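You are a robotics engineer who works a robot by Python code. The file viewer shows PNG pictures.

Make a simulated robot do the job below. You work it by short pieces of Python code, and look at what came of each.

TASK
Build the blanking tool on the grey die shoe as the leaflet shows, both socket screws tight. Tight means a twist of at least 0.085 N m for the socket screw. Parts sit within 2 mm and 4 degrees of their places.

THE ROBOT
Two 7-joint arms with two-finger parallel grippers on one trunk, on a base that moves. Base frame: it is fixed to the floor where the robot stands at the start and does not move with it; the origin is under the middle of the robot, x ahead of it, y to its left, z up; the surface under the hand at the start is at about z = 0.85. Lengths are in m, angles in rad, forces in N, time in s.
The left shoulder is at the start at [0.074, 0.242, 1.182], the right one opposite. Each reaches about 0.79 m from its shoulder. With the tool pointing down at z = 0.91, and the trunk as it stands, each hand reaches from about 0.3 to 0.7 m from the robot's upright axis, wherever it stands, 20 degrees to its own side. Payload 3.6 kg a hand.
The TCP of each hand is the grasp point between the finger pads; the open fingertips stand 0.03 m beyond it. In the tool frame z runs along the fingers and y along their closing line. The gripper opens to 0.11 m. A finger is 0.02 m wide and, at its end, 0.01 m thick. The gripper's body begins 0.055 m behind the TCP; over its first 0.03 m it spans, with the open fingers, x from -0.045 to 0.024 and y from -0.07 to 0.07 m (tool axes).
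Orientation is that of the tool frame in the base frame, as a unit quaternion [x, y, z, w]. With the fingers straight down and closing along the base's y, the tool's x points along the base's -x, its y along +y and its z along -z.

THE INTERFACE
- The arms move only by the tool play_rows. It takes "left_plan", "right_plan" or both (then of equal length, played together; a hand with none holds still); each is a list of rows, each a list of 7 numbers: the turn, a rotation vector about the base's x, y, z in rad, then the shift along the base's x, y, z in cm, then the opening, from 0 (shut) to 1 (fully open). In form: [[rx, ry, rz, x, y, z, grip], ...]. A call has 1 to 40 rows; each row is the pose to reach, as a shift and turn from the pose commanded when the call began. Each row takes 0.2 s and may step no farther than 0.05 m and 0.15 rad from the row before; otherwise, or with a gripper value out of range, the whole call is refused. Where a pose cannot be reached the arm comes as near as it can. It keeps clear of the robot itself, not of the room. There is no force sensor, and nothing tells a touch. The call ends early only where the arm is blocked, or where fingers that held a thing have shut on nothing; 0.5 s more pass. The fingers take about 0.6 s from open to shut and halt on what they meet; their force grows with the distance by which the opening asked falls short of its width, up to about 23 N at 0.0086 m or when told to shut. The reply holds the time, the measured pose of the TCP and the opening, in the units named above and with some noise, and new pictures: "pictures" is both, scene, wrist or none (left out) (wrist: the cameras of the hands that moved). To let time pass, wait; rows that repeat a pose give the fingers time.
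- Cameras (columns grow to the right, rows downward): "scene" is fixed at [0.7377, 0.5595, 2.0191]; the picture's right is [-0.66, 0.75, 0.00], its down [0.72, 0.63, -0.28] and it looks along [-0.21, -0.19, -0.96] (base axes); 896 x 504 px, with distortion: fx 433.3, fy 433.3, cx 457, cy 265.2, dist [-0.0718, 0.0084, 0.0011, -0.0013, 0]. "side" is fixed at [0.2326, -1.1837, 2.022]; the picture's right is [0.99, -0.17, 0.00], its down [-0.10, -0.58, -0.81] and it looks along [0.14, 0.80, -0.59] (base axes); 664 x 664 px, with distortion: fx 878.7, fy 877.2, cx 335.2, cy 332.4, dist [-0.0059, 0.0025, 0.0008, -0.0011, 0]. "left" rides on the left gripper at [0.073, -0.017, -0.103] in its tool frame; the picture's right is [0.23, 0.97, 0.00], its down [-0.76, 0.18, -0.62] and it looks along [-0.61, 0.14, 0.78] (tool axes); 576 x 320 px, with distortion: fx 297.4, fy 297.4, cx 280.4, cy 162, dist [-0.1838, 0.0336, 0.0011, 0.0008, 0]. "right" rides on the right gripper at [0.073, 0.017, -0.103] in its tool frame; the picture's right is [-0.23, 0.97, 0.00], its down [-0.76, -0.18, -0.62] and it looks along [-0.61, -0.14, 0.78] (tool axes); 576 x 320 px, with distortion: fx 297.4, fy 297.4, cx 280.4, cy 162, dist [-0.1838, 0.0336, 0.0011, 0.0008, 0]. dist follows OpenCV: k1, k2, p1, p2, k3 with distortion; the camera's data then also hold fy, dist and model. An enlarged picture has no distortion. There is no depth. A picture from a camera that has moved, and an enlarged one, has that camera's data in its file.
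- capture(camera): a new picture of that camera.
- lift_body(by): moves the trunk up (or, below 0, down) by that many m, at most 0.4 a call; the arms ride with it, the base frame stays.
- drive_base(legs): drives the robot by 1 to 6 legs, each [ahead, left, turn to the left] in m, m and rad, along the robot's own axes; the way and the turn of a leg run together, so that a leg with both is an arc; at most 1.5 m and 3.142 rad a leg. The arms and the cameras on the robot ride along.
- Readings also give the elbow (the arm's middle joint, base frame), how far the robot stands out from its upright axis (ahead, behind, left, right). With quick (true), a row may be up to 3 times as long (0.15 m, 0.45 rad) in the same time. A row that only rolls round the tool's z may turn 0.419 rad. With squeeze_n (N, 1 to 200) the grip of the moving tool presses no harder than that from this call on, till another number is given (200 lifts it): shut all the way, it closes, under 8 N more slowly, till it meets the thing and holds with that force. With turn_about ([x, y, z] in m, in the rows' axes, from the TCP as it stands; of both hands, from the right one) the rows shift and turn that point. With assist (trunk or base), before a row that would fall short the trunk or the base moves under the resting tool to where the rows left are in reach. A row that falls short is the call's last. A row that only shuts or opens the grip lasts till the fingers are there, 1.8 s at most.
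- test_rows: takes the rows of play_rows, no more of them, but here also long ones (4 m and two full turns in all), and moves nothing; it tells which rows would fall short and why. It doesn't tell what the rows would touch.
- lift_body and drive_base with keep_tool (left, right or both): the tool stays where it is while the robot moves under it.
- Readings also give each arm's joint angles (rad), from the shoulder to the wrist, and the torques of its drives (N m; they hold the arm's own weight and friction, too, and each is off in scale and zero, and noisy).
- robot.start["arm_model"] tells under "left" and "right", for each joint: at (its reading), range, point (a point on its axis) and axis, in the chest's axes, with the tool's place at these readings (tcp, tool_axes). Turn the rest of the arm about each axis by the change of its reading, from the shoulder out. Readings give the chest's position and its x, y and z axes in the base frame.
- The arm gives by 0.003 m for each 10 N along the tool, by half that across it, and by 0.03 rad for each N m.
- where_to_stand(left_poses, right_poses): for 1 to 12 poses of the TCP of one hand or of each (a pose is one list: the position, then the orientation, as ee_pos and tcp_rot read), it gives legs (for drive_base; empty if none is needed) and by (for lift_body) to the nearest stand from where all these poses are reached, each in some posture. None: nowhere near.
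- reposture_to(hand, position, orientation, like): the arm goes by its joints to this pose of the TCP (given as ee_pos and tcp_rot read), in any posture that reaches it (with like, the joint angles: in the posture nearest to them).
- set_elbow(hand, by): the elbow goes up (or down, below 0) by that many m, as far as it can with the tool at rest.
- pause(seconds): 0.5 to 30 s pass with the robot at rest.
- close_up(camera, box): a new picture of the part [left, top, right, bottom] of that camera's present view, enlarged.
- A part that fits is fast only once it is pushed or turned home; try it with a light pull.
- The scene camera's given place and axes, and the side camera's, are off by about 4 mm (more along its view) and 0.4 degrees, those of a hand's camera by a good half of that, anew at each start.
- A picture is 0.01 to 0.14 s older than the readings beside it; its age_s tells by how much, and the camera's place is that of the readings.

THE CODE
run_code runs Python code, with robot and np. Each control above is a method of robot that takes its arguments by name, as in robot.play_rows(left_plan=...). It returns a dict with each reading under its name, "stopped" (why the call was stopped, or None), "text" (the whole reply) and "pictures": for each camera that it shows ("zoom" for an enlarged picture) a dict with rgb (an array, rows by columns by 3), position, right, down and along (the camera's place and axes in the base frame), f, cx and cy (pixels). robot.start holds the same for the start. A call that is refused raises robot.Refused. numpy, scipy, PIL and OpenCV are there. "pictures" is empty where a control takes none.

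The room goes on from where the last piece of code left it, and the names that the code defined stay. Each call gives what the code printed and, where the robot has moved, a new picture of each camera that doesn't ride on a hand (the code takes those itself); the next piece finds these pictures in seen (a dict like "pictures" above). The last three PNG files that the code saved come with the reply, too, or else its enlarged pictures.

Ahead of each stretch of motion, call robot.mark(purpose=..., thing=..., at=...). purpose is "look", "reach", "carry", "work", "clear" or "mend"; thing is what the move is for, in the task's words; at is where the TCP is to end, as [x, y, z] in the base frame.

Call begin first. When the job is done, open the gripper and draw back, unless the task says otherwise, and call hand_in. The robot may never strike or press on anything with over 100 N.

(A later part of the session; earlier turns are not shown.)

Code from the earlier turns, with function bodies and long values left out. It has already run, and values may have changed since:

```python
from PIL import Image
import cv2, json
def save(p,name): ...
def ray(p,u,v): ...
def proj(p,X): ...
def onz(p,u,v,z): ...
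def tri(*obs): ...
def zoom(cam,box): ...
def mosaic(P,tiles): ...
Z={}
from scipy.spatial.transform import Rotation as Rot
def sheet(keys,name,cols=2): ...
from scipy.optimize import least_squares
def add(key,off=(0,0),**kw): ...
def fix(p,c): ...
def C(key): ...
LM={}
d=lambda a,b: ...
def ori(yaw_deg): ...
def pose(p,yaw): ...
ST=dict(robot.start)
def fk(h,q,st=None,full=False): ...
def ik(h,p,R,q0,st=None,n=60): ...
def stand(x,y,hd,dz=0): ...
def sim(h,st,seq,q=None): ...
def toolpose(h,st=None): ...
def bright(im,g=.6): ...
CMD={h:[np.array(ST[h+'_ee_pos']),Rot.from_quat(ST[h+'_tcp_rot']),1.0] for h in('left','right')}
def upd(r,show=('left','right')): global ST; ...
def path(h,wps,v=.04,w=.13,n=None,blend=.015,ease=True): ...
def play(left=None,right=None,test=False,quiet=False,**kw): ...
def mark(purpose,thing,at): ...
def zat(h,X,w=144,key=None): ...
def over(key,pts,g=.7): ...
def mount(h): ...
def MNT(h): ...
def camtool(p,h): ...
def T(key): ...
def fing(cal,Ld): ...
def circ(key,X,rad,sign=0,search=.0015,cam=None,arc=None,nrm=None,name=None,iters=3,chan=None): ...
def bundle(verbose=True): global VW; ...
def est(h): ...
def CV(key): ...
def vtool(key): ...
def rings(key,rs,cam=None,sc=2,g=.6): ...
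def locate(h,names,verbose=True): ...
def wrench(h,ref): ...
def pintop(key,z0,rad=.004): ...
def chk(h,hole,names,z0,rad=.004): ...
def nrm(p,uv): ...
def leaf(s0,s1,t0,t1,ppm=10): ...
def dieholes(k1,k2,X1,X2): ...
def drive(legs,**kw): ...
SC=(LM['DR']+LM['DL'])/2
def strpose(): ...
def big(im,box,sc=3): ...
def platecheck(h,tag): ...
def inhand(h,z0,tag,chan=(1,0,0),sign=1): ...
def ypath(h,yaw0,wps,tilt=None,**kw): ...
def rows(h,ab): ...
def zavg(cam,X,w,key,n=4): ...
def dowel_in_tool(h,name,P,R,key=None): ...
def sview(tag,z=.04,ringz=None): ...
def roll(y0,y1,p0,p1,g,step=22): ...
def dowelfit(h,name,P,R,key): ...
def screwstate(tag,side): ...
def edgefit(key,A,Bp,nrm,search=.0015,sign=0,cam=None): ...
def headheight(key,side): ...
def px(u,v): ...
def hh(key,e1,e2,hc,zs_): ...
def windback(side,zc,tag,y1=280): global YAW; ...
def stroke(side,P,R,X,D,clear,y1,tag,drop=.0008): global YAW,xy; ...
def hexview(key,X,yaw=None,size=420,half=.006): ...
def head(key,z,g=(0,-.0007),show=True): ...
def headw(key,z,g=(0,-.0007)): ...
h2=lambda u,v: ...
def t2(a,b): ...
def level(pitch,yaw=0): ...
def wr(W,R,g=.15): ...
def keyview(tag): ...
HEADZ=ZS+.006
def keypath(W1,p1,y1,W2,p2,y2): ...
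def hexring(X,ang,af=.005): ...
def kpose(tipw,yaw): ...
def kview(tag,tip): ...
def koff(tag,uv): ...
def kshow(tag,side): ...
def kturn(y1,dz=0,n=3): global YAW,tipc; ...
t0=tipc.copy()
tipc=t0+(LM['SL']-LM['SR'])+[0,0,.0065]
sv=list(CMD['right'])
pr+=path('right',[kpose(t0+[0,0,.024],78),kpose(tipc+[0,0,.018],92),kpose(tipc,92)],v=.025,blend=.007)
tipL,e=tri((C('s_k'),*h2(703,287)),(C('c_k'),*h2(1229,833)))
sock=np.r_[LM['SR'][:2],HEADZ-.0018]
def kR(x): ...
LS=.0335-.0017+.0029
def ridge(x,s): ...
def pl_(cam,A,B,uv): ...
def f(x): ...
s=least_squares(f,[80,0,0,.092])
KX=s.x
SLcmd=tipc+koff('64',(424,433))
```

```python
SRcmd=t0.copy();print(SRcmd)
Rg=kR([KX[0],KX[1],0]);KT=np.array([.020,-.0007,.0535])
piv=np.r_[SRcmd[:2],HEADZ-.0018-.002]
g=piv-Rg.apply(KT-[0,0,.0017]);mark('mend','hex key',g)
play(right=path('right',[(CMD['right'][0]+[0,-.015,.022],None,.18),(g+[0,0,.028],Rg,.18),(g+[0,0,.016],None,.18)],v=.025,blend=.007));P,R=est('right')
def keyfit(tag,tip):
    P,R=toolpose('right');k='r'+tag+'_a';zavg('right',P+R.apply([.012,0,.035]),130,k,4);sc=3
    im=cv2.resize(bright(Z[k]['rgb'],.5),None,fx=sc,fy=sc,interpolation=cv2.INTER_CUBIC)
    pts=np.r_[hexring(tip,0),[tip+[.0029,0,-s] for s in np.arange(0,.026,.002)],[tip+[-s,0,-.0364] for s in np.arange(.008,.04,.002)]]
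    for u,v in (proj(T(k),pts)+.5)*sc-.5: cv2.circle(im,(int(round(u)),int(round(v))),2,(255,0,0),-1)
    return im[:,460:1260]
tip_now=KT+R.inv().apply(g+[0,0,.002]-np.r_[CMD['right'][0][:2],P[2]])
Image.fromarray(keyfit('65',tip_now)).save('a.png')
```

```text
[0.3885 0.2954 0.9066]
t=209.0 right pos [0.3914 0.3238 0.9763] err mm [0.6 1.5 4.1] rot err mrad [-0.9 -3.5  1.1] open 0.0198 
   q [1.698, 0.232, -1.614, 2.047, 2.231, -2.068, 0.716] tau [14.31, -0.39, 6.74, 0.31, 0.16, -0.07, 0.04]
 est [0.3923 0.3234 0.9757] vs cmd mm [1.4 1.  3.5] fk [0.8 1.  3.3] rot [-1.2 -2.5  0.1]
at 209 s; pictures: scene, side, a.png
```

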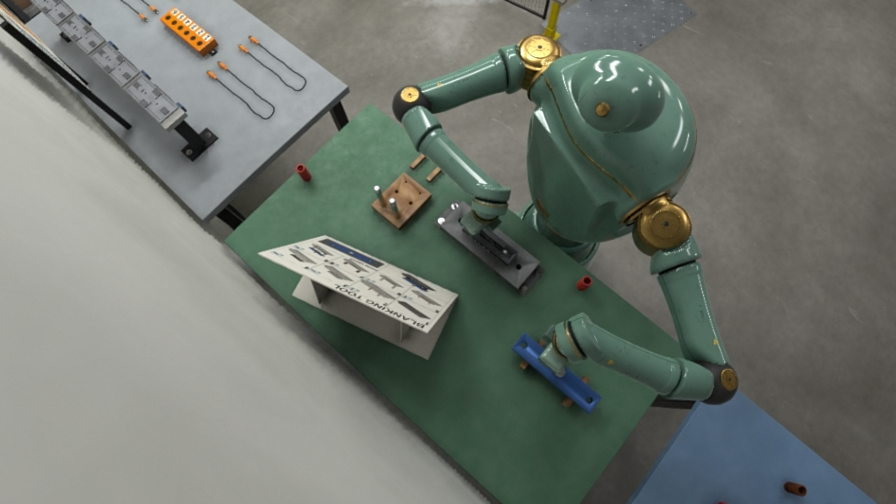

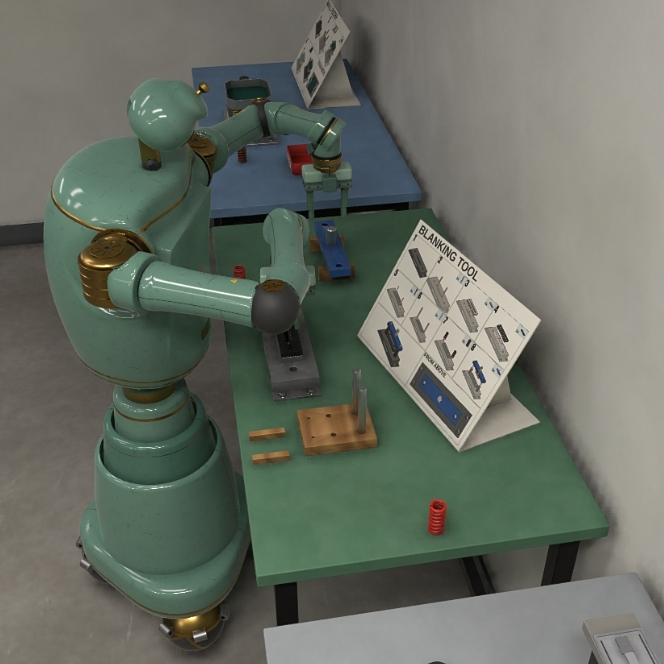

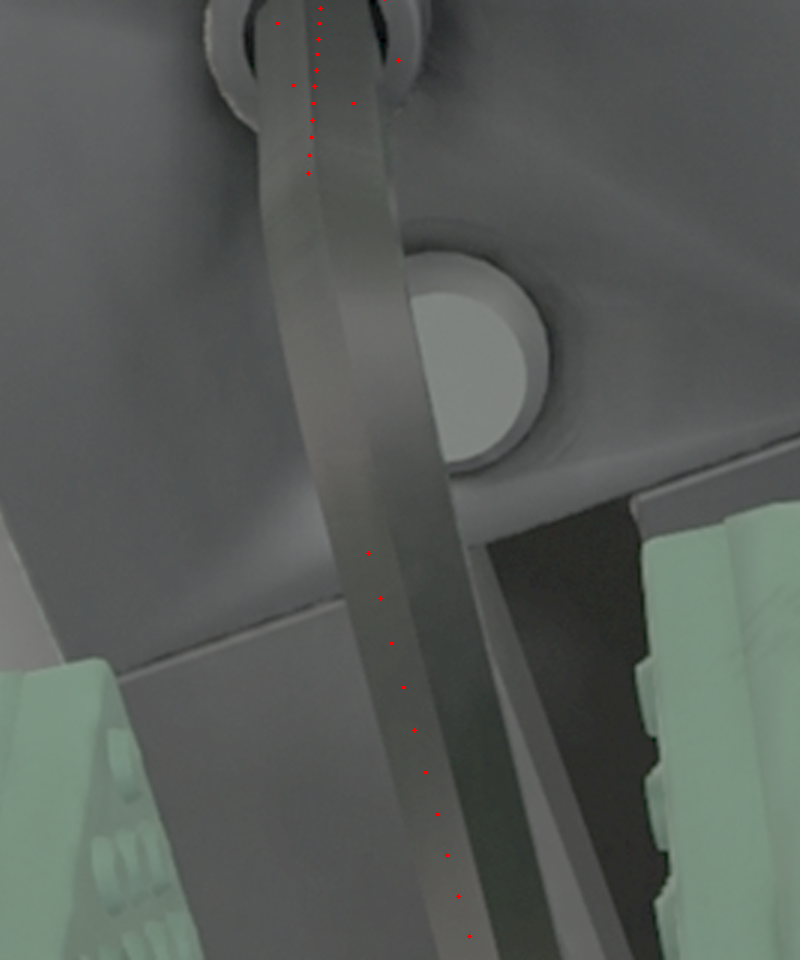

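```python
g=g+[.0004,0,0];mark('mend','hex key',g);ref=ST
play(right=path('right',[(g,None,.14)],n=3)+[(g,Rg,0)]);P,R=est('right');wrench('right',ref);a=keyfit('66',KT)
if abs(ST['right_joint torques'][6]-.02)<.09:
    play(right=[(g+[0,0,.0015],Rg,0),(g+[0,0,.003],Rg,0)]);P,R=est('right');wrench('right',ref);a=np.hstack([a,keyfit('67',KT)])
Image.fromarray(a).save('a.png');zavg('side',LM['hSR']+[0,0,.02],50,'s_t',3);Image.fromarray(bright(Z['s_t']['rgb'],.5)).save('b.png')
```

```text
t=210.5 right pos [0.3911 0.3238 0.9585] err mm [-0.1  1.5  2.3] rot err mrad [-2.1  0.6 -2. ] open 0.0039 
   q [1.656, 0.23, -1.635, 2.04, 2.176, -2.056, 0.707] tau [14.8, -0.36, 6.61, 0.15, 0.04, -0.16, 0.01]
 est [0.391  0.3238 0.958 ] vs cmd mm [-0.2  1.4  1.8] fk [0.2 1.3 1.7] rot [-1.7  1.  -2. ]
 force exerted ~ [ 0.6 -0.3  0.3]
t=211.5 right pos [0.3919 0.3227 0.9617] err mm [0.7 0.4 2.5] rot err mrad [-2.1  0.6 -2. ] open 0.0039 
   q [1.665, 0.234, -1.632, 2.042, 2.183, -2.056, 0.705] tau [14.3, -0.69, 6.85, 0.35, 0.14, -0.05, 0.04]
 est [0.3922 0.3228 0.9616] vs cmd mm [0.9 0.4 2.4] fk [1.1 0.1 1.9] rot [-2.   0.8 -2.1]
 force exerted ~ [0.2 0.5 0. ]
at 211 s; pictures: scene, side, a.png, b.png
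```

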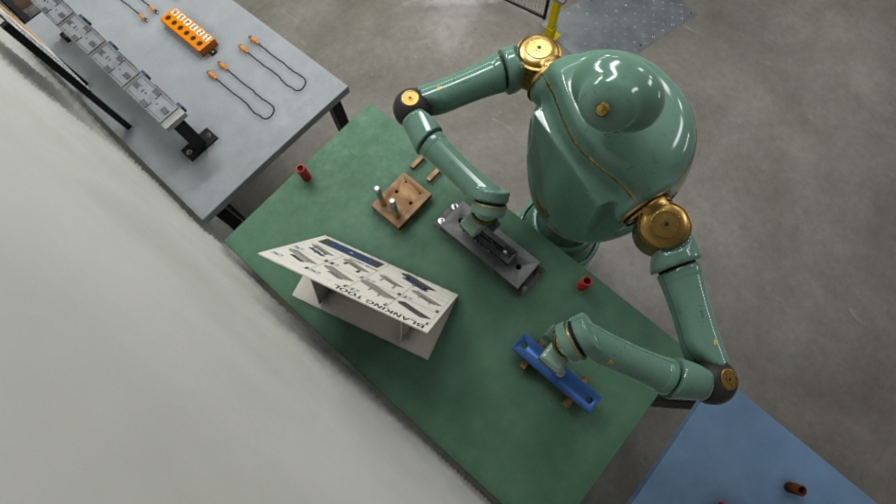

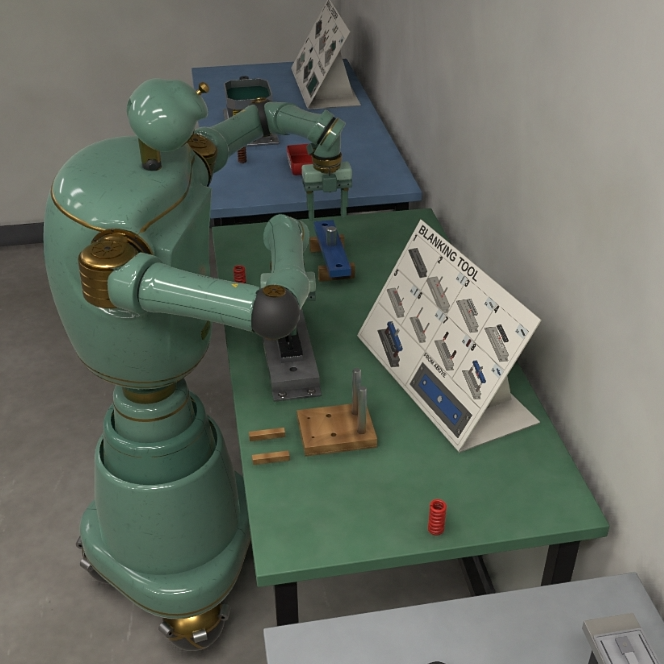

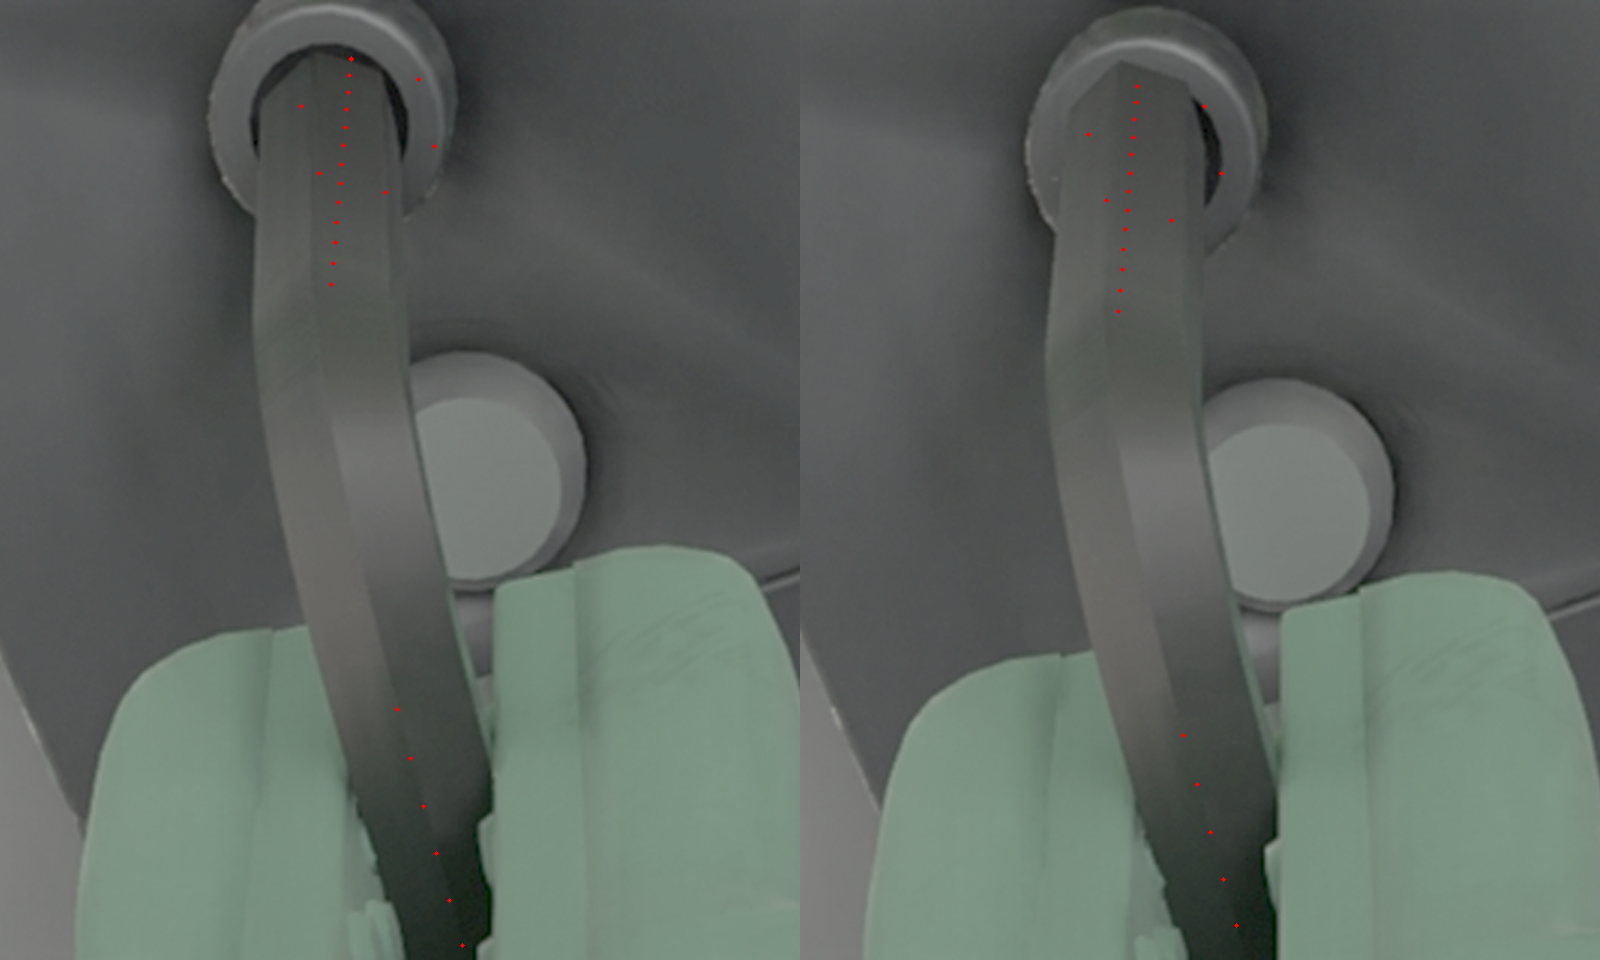

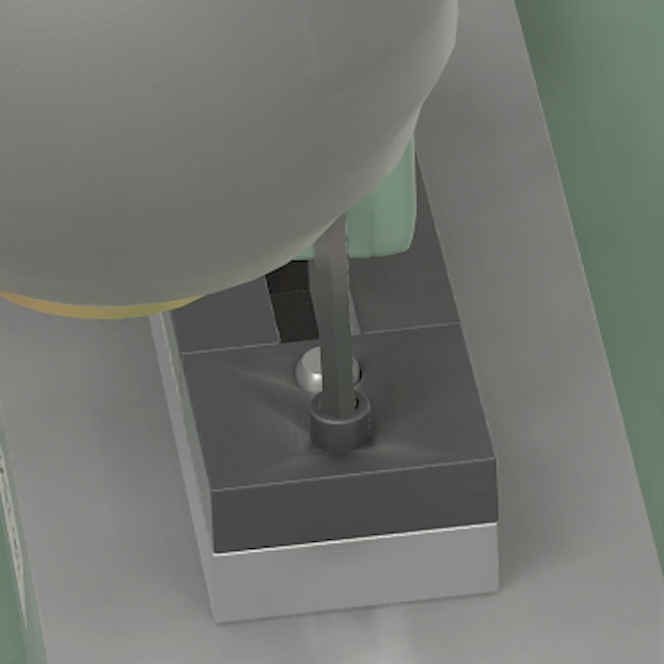

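```python
KT=onz(T('r67_a'),*px(320,62),.0535)-[.0029,0,0];print(KT)
Rt=Rot.identity();tipc=SLcmd+[0,0,.003];mark('carry','hex key',kpose(tipc,92)[0])
play(right=path('right',[(CMD['right'][0]+[0,0,.02],None,0),kpose(tipc+[0,0,.017],92),kpose(tipc,92)],v=.025,blend=.006));YAW=92;ref=ST;kshow('68','L')
zavg('side',LM['hSR']+[0,0,.005],50,'s_R2',6);zavg('scene',LM['hSR']+[0,0,.005],60,'c_R2',6)
Image.fromarray(np.hstack([big(bright(Z[k]['rgb'],.45),(282,272,392,382),5) for k in('s_R','s_R2')])).save('b.png')
```

```text
[ 0.0211 -0.0012  0.0535]
t=213.7 right pos [0.3869 0.4543 0.966 ] err mm [1.3 0.2 1.1] rot err mrad [ 1.5 -4.2  1.9] open 0.0039 
   q [1.588, -0.103, -1.559, 1.854, 2.107, -1.997, 0.661] tau [12.56, -0.43, 7.32, 0.77, 0.0, 0.11, 0.04]
 est [0.387  0.455  0.9665] vs cmd mm [1.5 1.  1.6] fk [0.6 1.4 2.2] rot [ 1.  -3.7  0.9]
 tip above head mm 1.5
 ring centre [422.3919 488.7683]
at 214 s; pictures: scene, side, a.png, b.png
```

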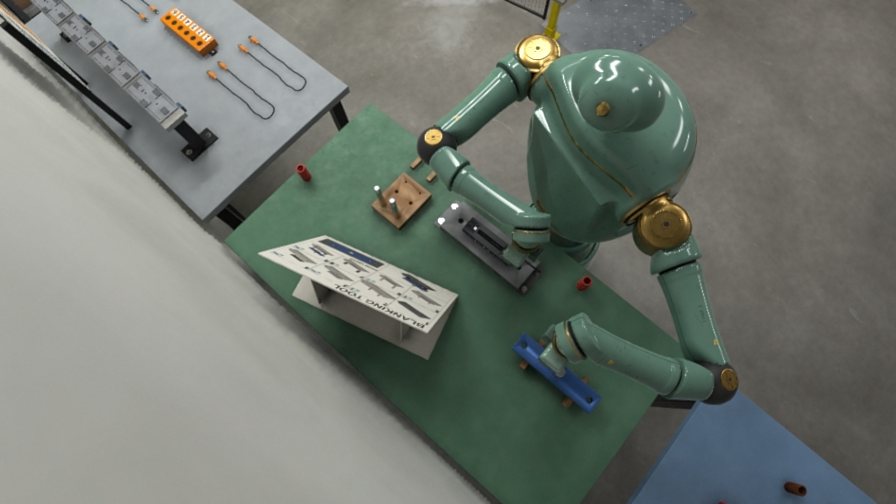

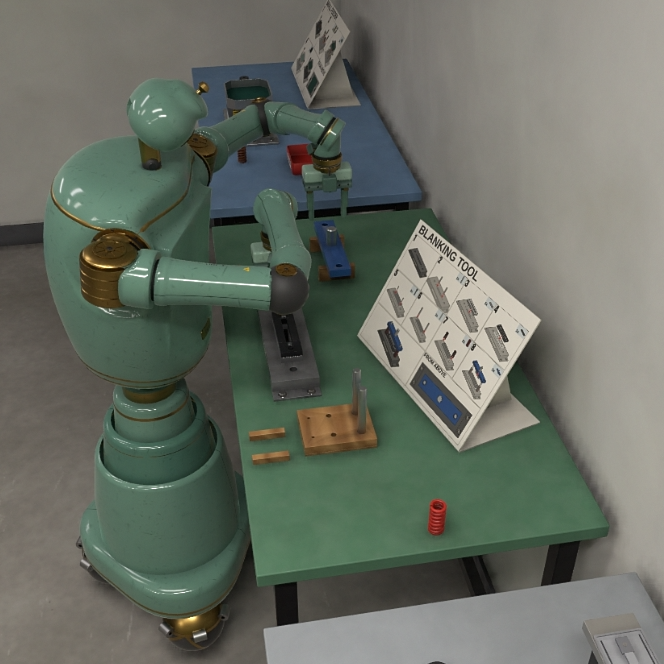

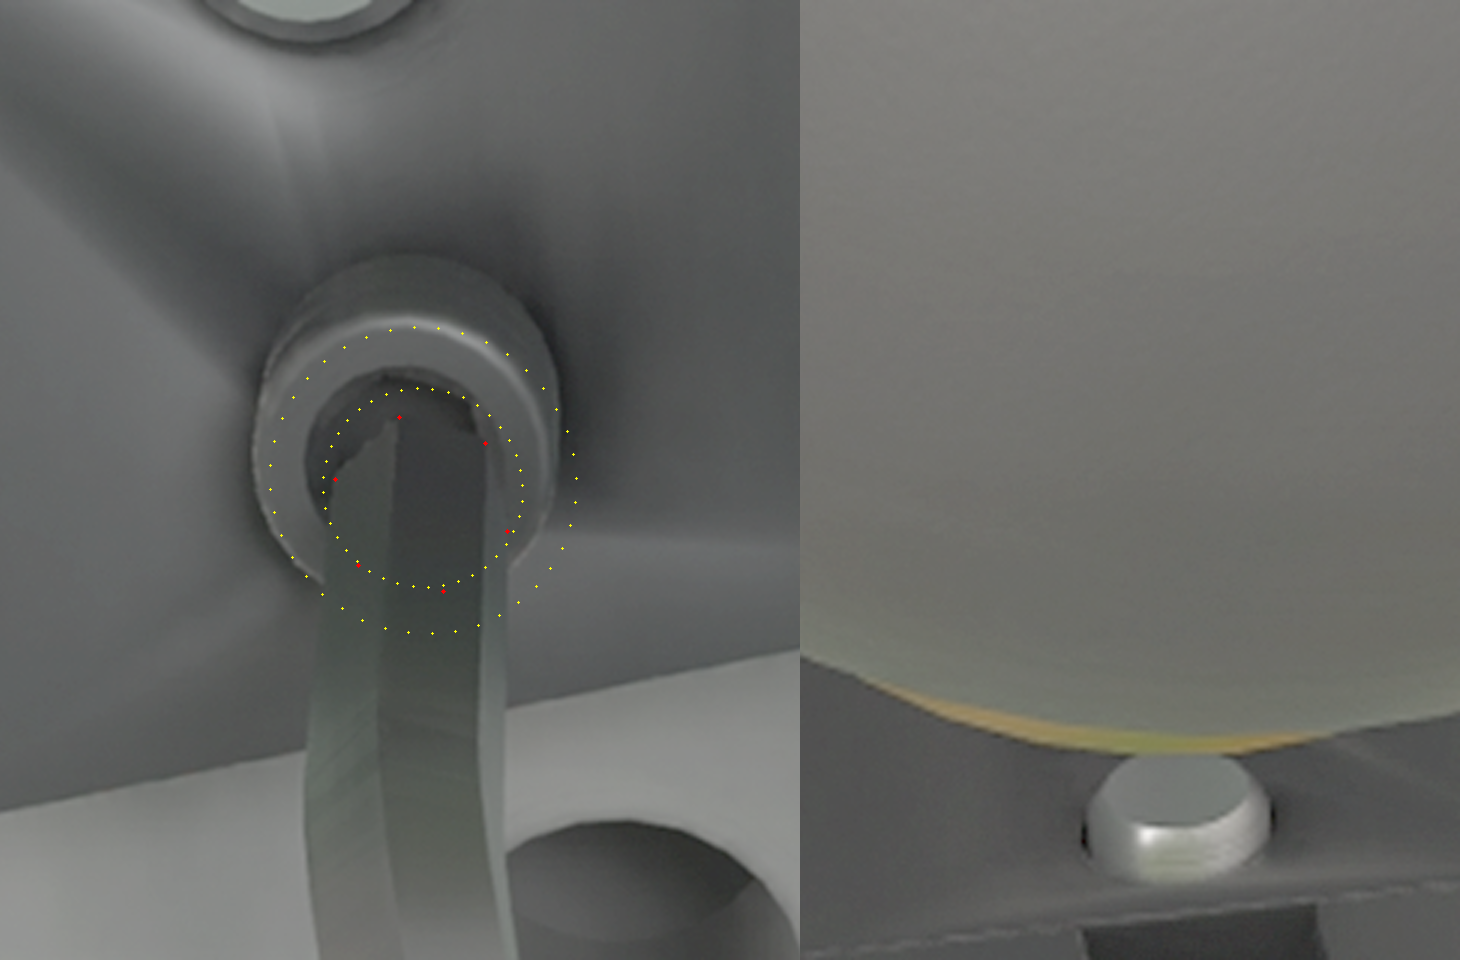

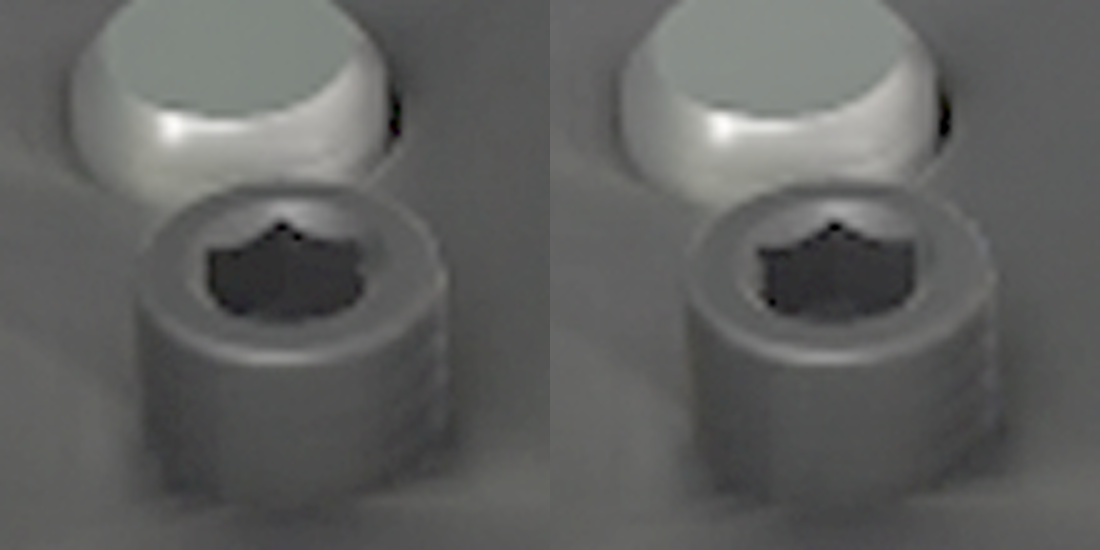

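```python
dl=koff('68',(404,469));tipc=tipc+np.r_[dl[:2],-.001]
mark('carry','hex key',kpose(tipc,92)[0]);play(right=[kpose(tipc,92)]);kshow('69','L')
```

```text
est [0.387  0.455  0.9665] vs cmd mm [1.5 1.  1.6] fk [0.6 1.4 2.2] rot [ 1.  -3.7  0.9]
socket - tip mm [ 0.4497 -0.7424 -1.4801]
t=214.2 right pos [0.3886 0.4541 0.966 ] err mm [2.6 0.8 2.1] rot err mrad [ 1.5 -4.2  1.9] open 0.0039 
   q [1.587, -0.099, -1.559, 1.85, 2.105, -1.997, 0.656] tau [12.57, -0.83, 7.72, 0.45, 0.06, -0.01, -0.01]
 est [0.3884 0.4543 0.966 ] vs cmd mm [2.4 1.  2.1] fk [2.3 0.6 2.6] rot [ 1.4 -4.   1.7]
 tip above head mm 1.0
 ring centre [439.5326 466.2617]
at 214 s; pictures: scene, side, a.png
```

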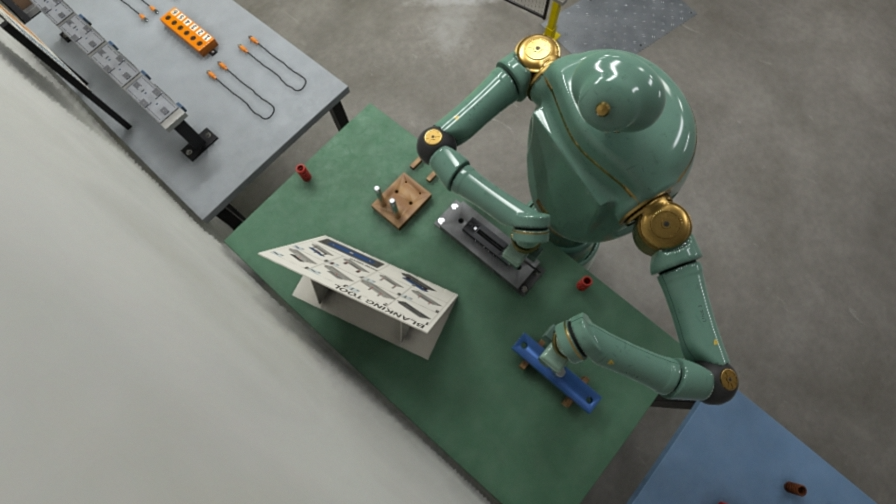

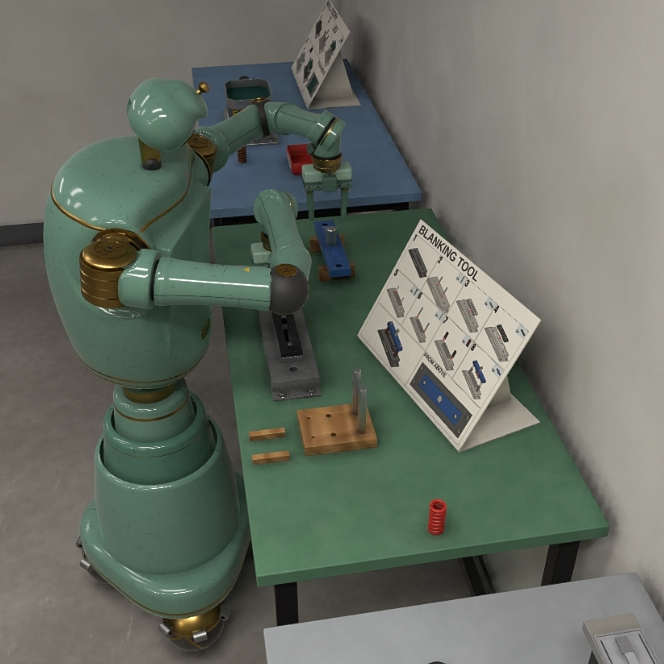

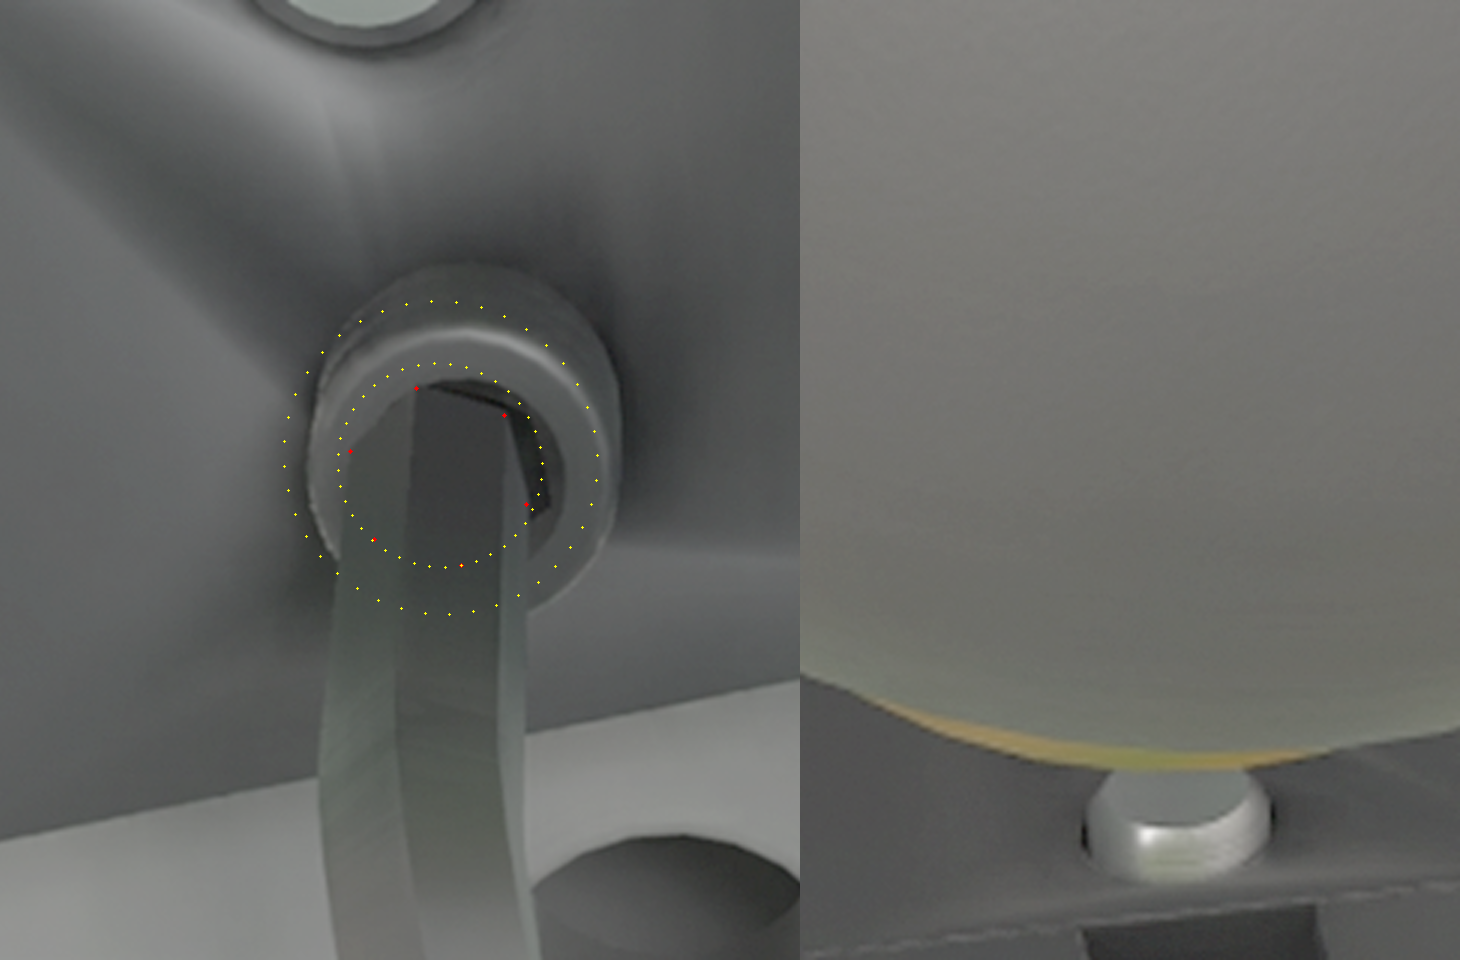

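```python
dl=koff('69',(463,482));tipc=tipc+np.r_[dl[:2]*[.45,.8],-.0005]
mark('carry','hex key',kpose(tipc,92)[0]);play(right=[kpose(tipc,92)]);kshow('70','L')
```

```text
est [0.3884 0.4543 0.966 ] vs cmd mm [2.4 1.  2.1] fk [2.3 0.6 2.6] rot [ 1.4 -4.   1.7]
socket - tip mm [-0.6283  0.6337 -1.0063]
t=214.7 right pos [0.3867 0.4549 0.9652] err mm [1.  1.1 1.8] rot err mrad [ 0.1 -5.7  1.9] open 0.0039 
   q [1.585, -0.099, -1.56, 1.854, 2.103, -1.995, 0.66] tau [12.86, -1.16, 7.47, 0.96, 0.06, 0.07, 0.03]
 est [0.3876 0.4541 0.9649] vs cmd mm [1.9 0.3 1.6] fk [1.2 0.5 2.5] rot [ 0.9 -5.3  0.6]
 tip above head mm -0.1
 ring centre [385.4192 451.0398]
at 215 s; pictures: scene, side, a.png
```

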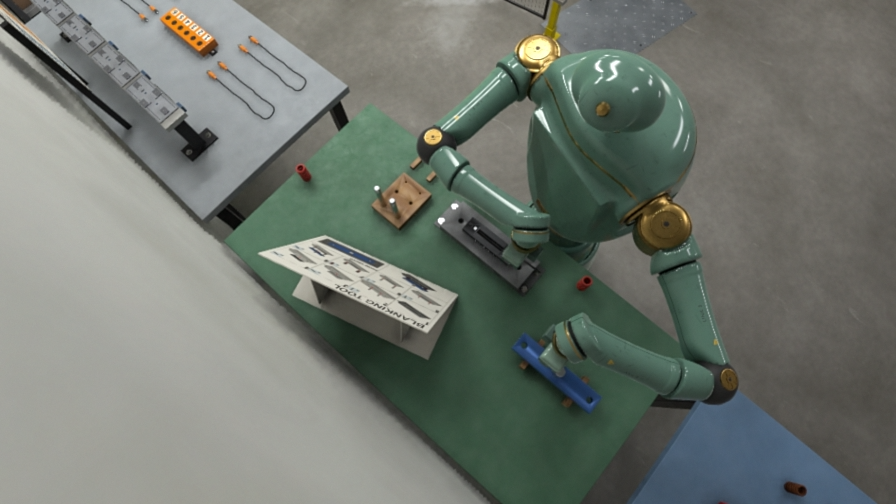

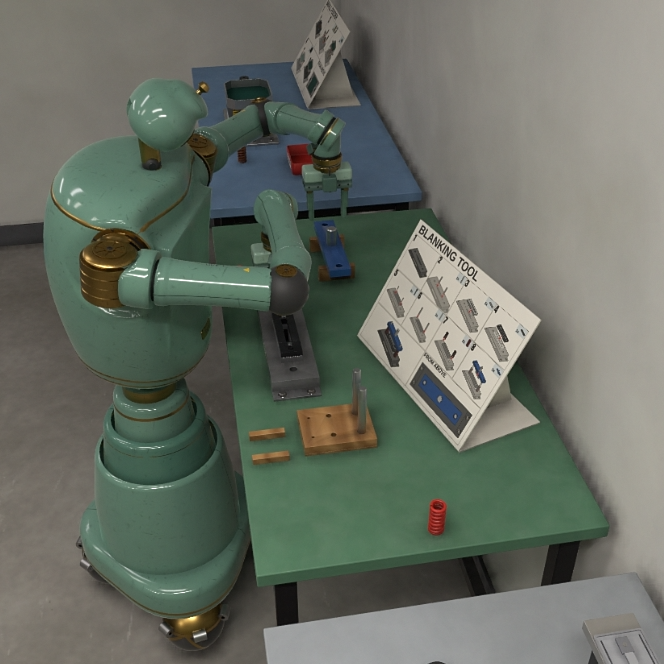

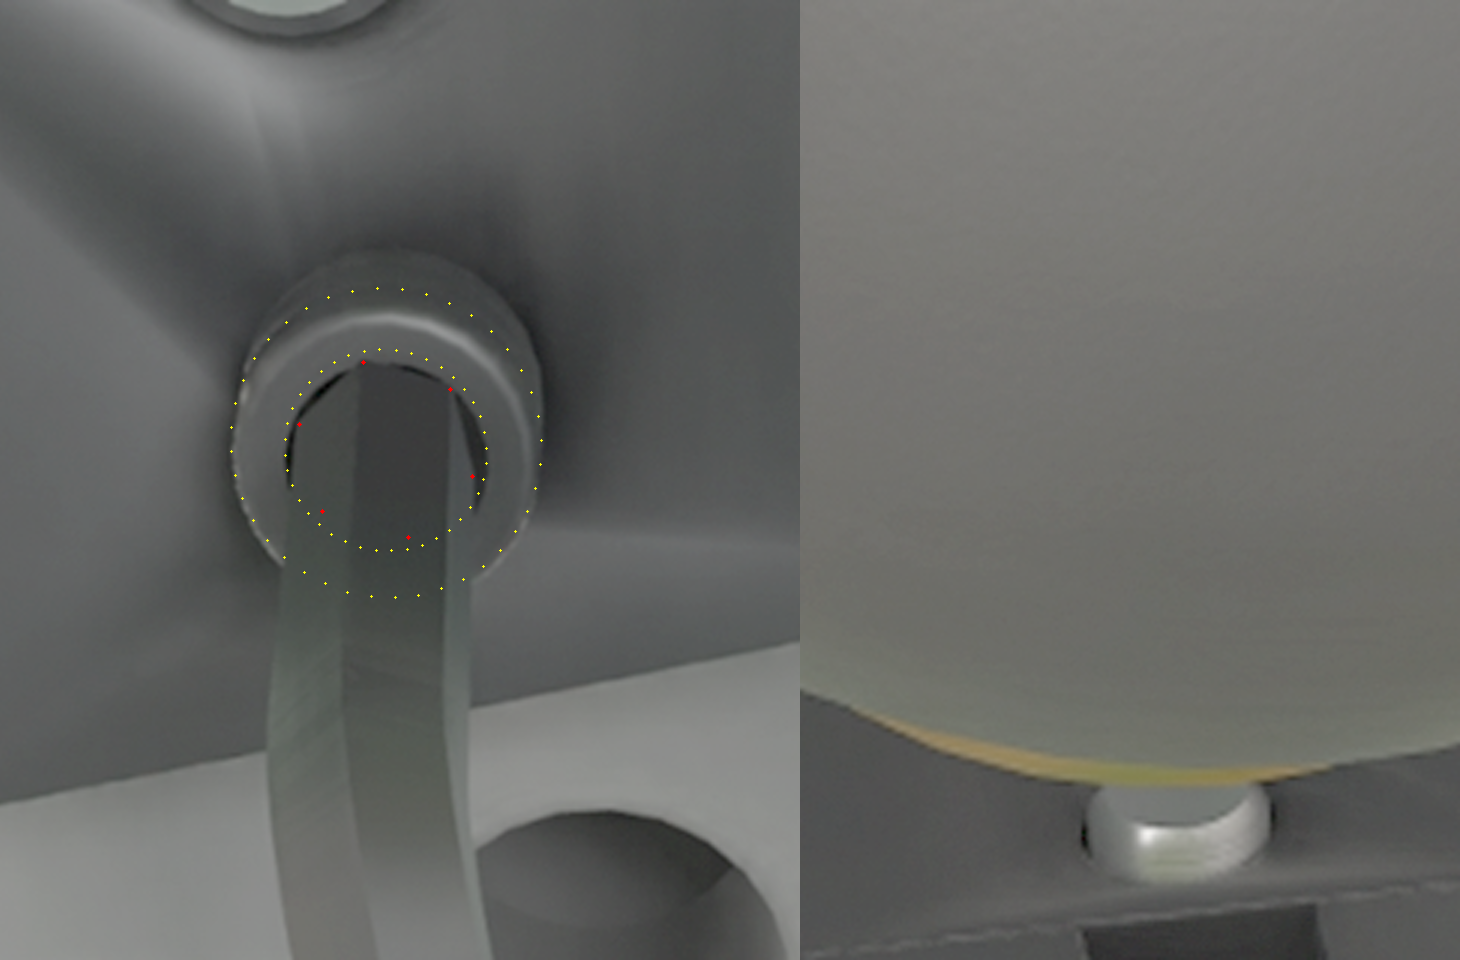

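```python
import inspect
t0=tipc.copy();tipc=tipc+[0,.0003,-.003]
mark('work','socket screw',kpose(tipc,92)[0])
play(right=[kpose(t0+(tipc-t0)*s,92) for s in (.33,.66,1)])
wrench('right',ref);est('right');kshow('71','L');print(ST['right_joint torques'])
```

```text
t=215.6 right pos [0.3867 0.4546 0.9649] err mm [1.  0.5 4.5] rot err mrad [ 1.5 -7.   1.9] open 0.0039 
   q [1.581, -0.098, -1.564, 1.855, 2.096, -1.993, 0.658] tau [11.66, -0.58, 4.9, 0.74, 0.39, -0.13, 0.07]
 force exerted ~ [-1.7 -2.2 -4.9]
 est [0.3874 0.4548 0.9638] vs cmd mm [1.7 0.6 3.4] fk [0.5 0.3 3.6] rot [ 0.9 -7.1  1.9]
 est [0.3874 0.4548 0.9638] vs cmd mm [1.7 0.6 3.4] fk [0.5 0.3 3.6] rot [ 0.9 -7.1  1.9]
 tip above head mm -1.2
 ring centre [401.8597 482.5761]
[11.66, -0.58, 4.9, 0.74, 0.39, -0.13, 0.07]
at 216 s; pictures: scene, side, a.png
```

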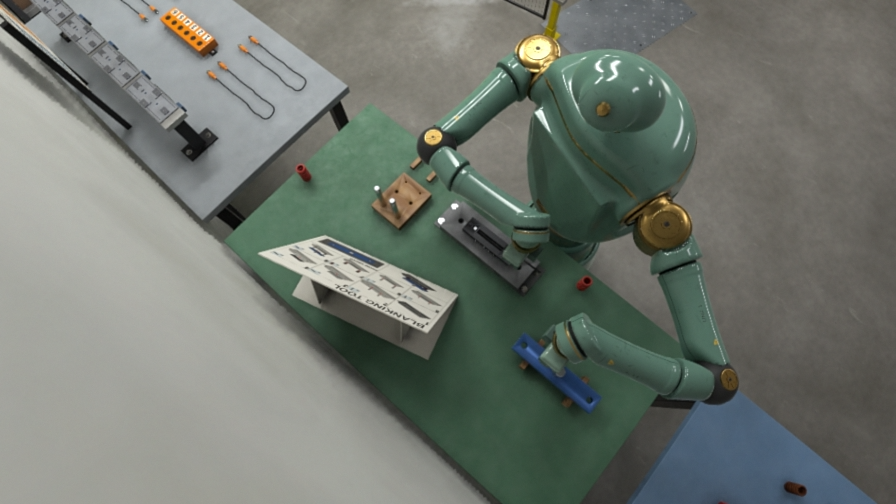

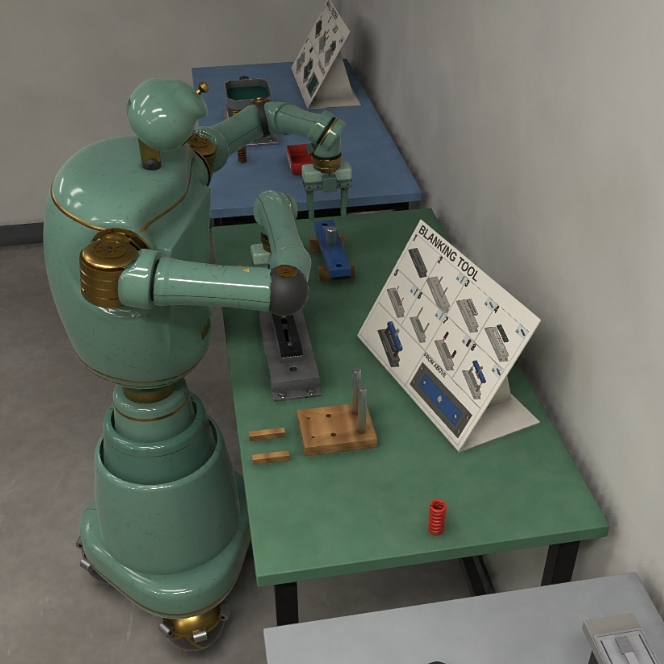

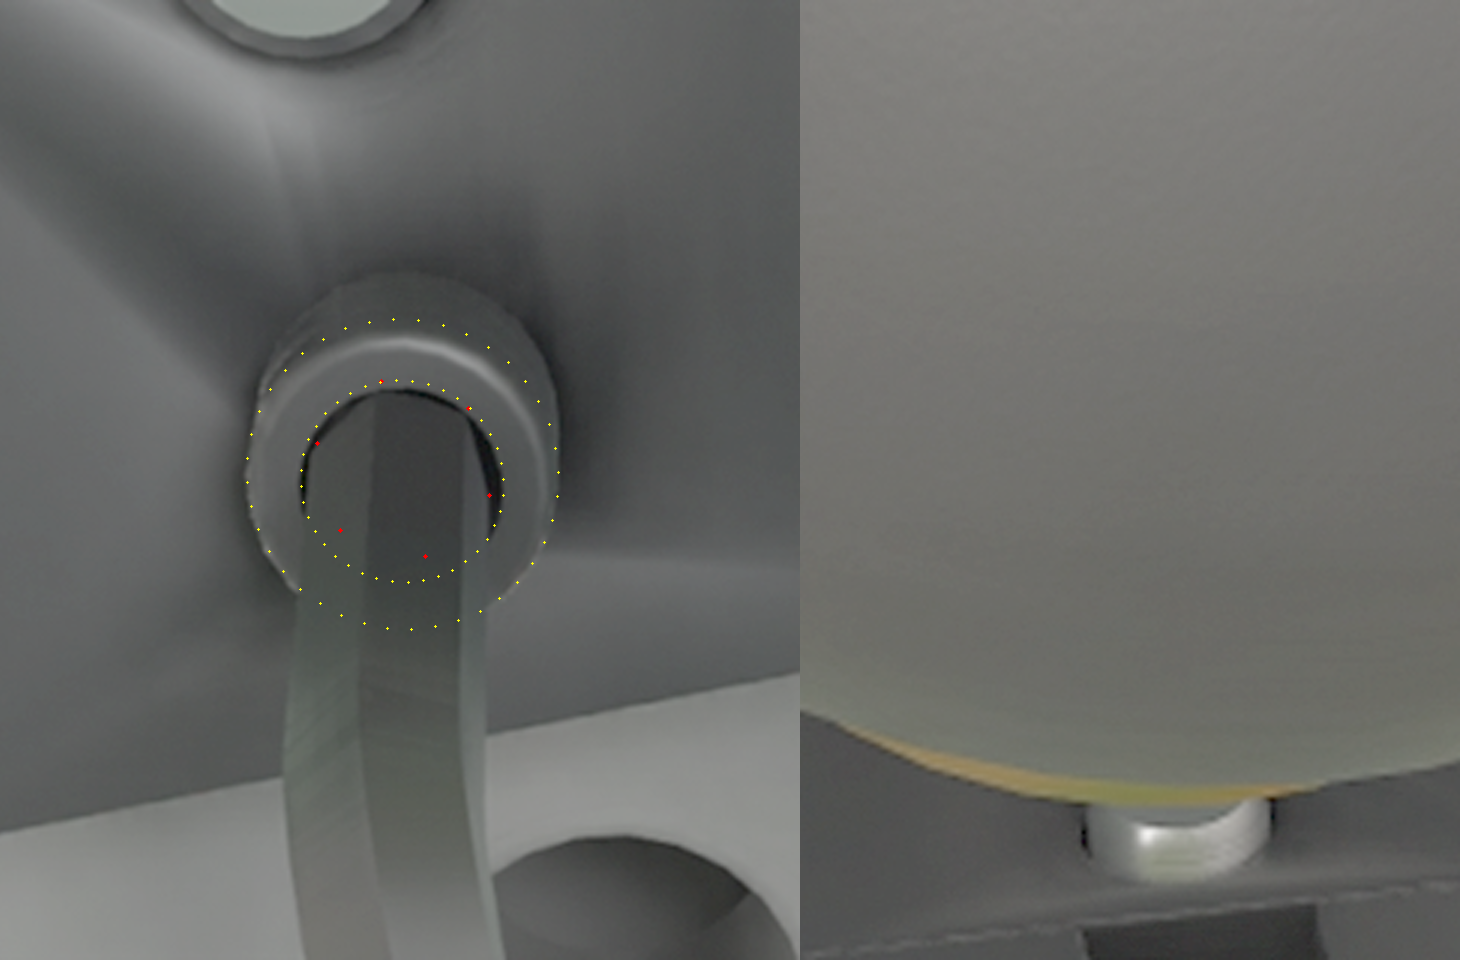

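```python
kturn(80,-.001);kshow('72','L');print(ST['right_joint torques'])
```

```text
t=216.6 right pos [0.3923 0.4546 0.9623] err mm [2.2 0.7 2.9] rot err mrad [ 3.9 -4.6 14.5] open 0.004 
   q [1.609, -0.099, -1.59, 1.838, 2.087, -1.936, 0.813] tau [12.17, -0.56, 4.9, 1.39, 0.89, 0.04, 0.26]
 force exerted ~ [-4.3 -3.8 -2.5]
 twist on screw ~ 0.148
 est [0.3927 0.4546 0.9619] vs cmd mm [2.5 0.7 2.5] fk [0.4 1.1 2.2] rot [ 3.4 -4.7 13.1]
 tip above head mm -3.2
 ring centre [400.082  513.9412]
[12.17, -0.56, 4.9, 1.39, 0.89, 0.04, 0.26]
at 217 s; pictures: scene, side, a.png
```

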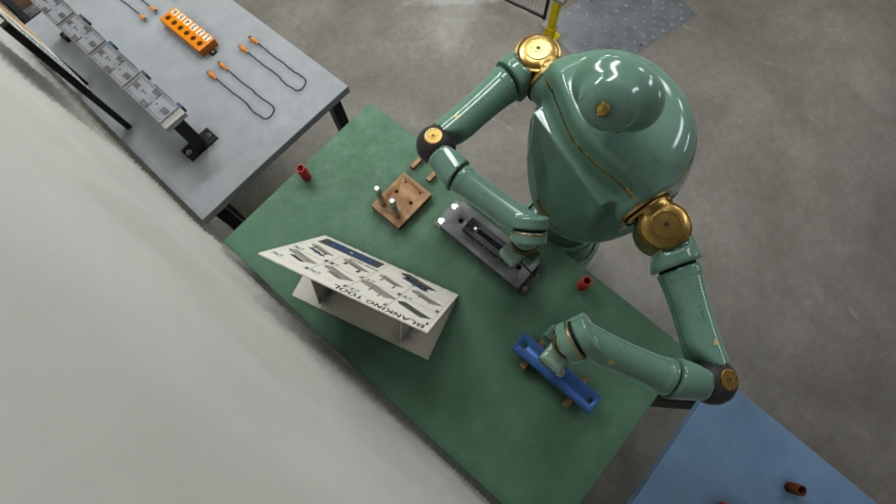

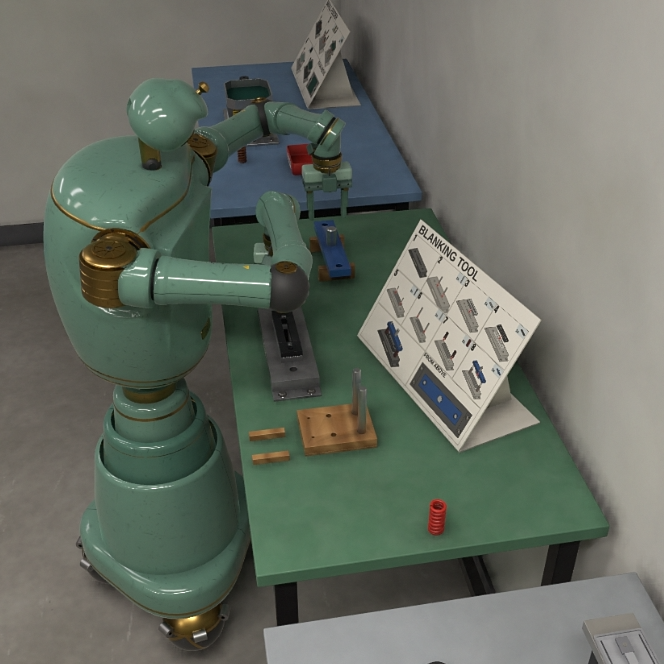

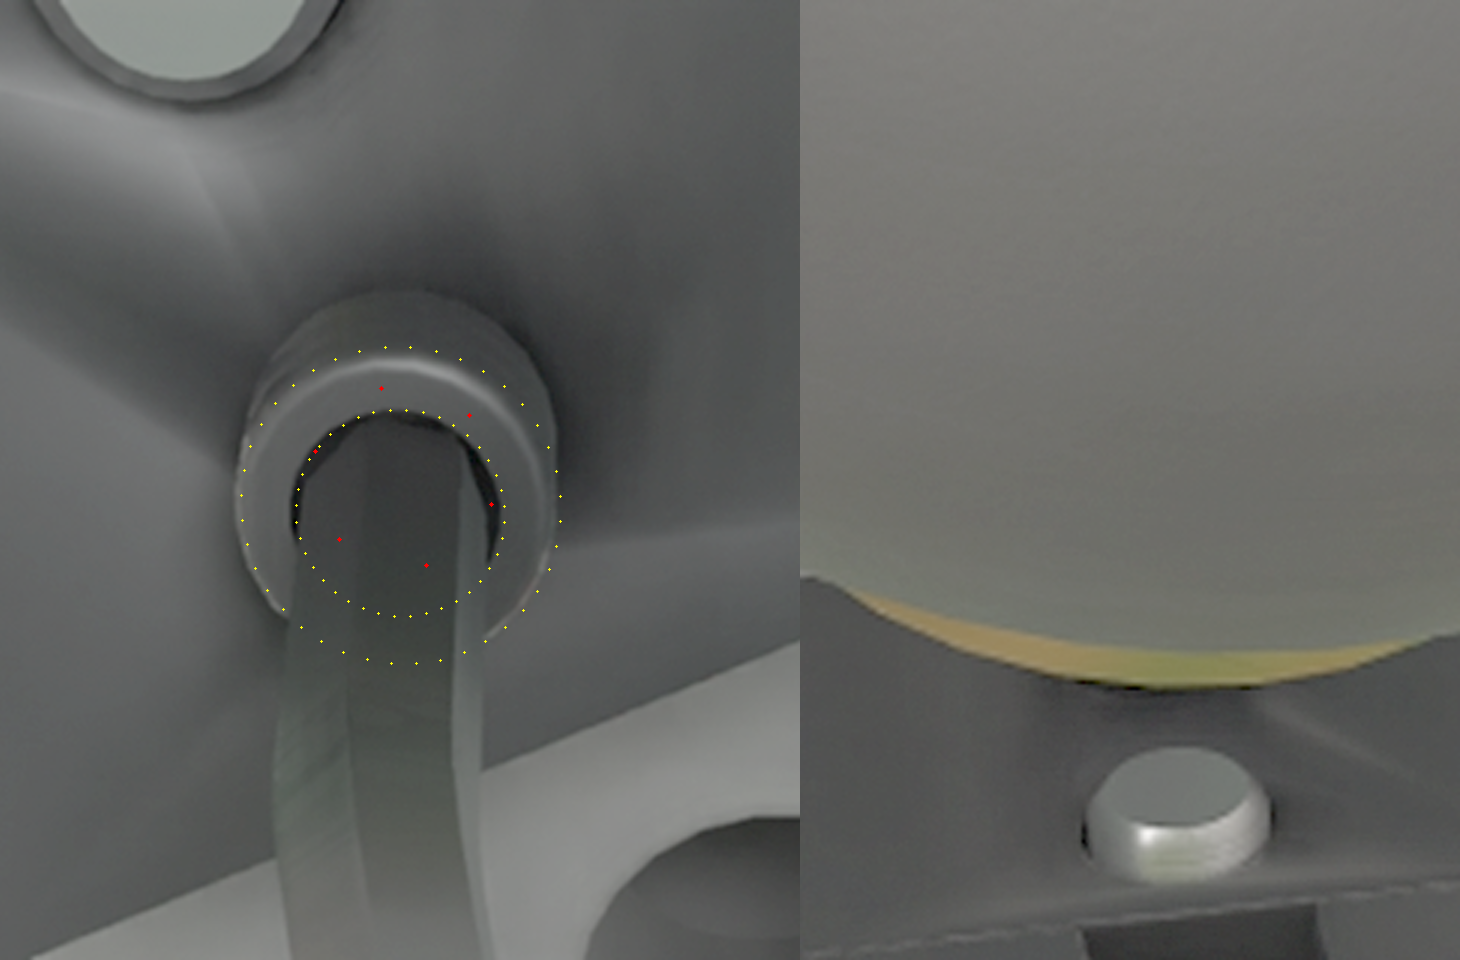

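```python
kturn(77.5,0,n=2);kshow('73','L');print(ST['right_joint torques'])
```

```text
t=217.4 right pos [0.3929 0.455  0.962 ] err mm [1.8 1.2 2.6] rot err mrad [ 0.  0. 10.] open 0.004 
   q [1.618, -0.101, -1.595, 1.827, 2.093, -1.927, 0.848] tau [12.42, -0.29, 6.59, 0.55, 0.55, 0.12, 0.18]
 force exerted ~ [-2.2 -2.  -0.3]
 twist on screw ~ 0.11
 est [0.3928 0.4549 0.962 ] vs cmd mm [1.8 1.1 2.6] fk [1.6 0.8 2.4] rot [-0.1 -0.7 10.3]
 tip above head mm -3.0
 ring centre [417.481  502.4222]
[12.42, -0.29, 6.59, 0.55, 0.55, 0.12, 0.18]
at 217 s; pictures: scene, side, a.png
```

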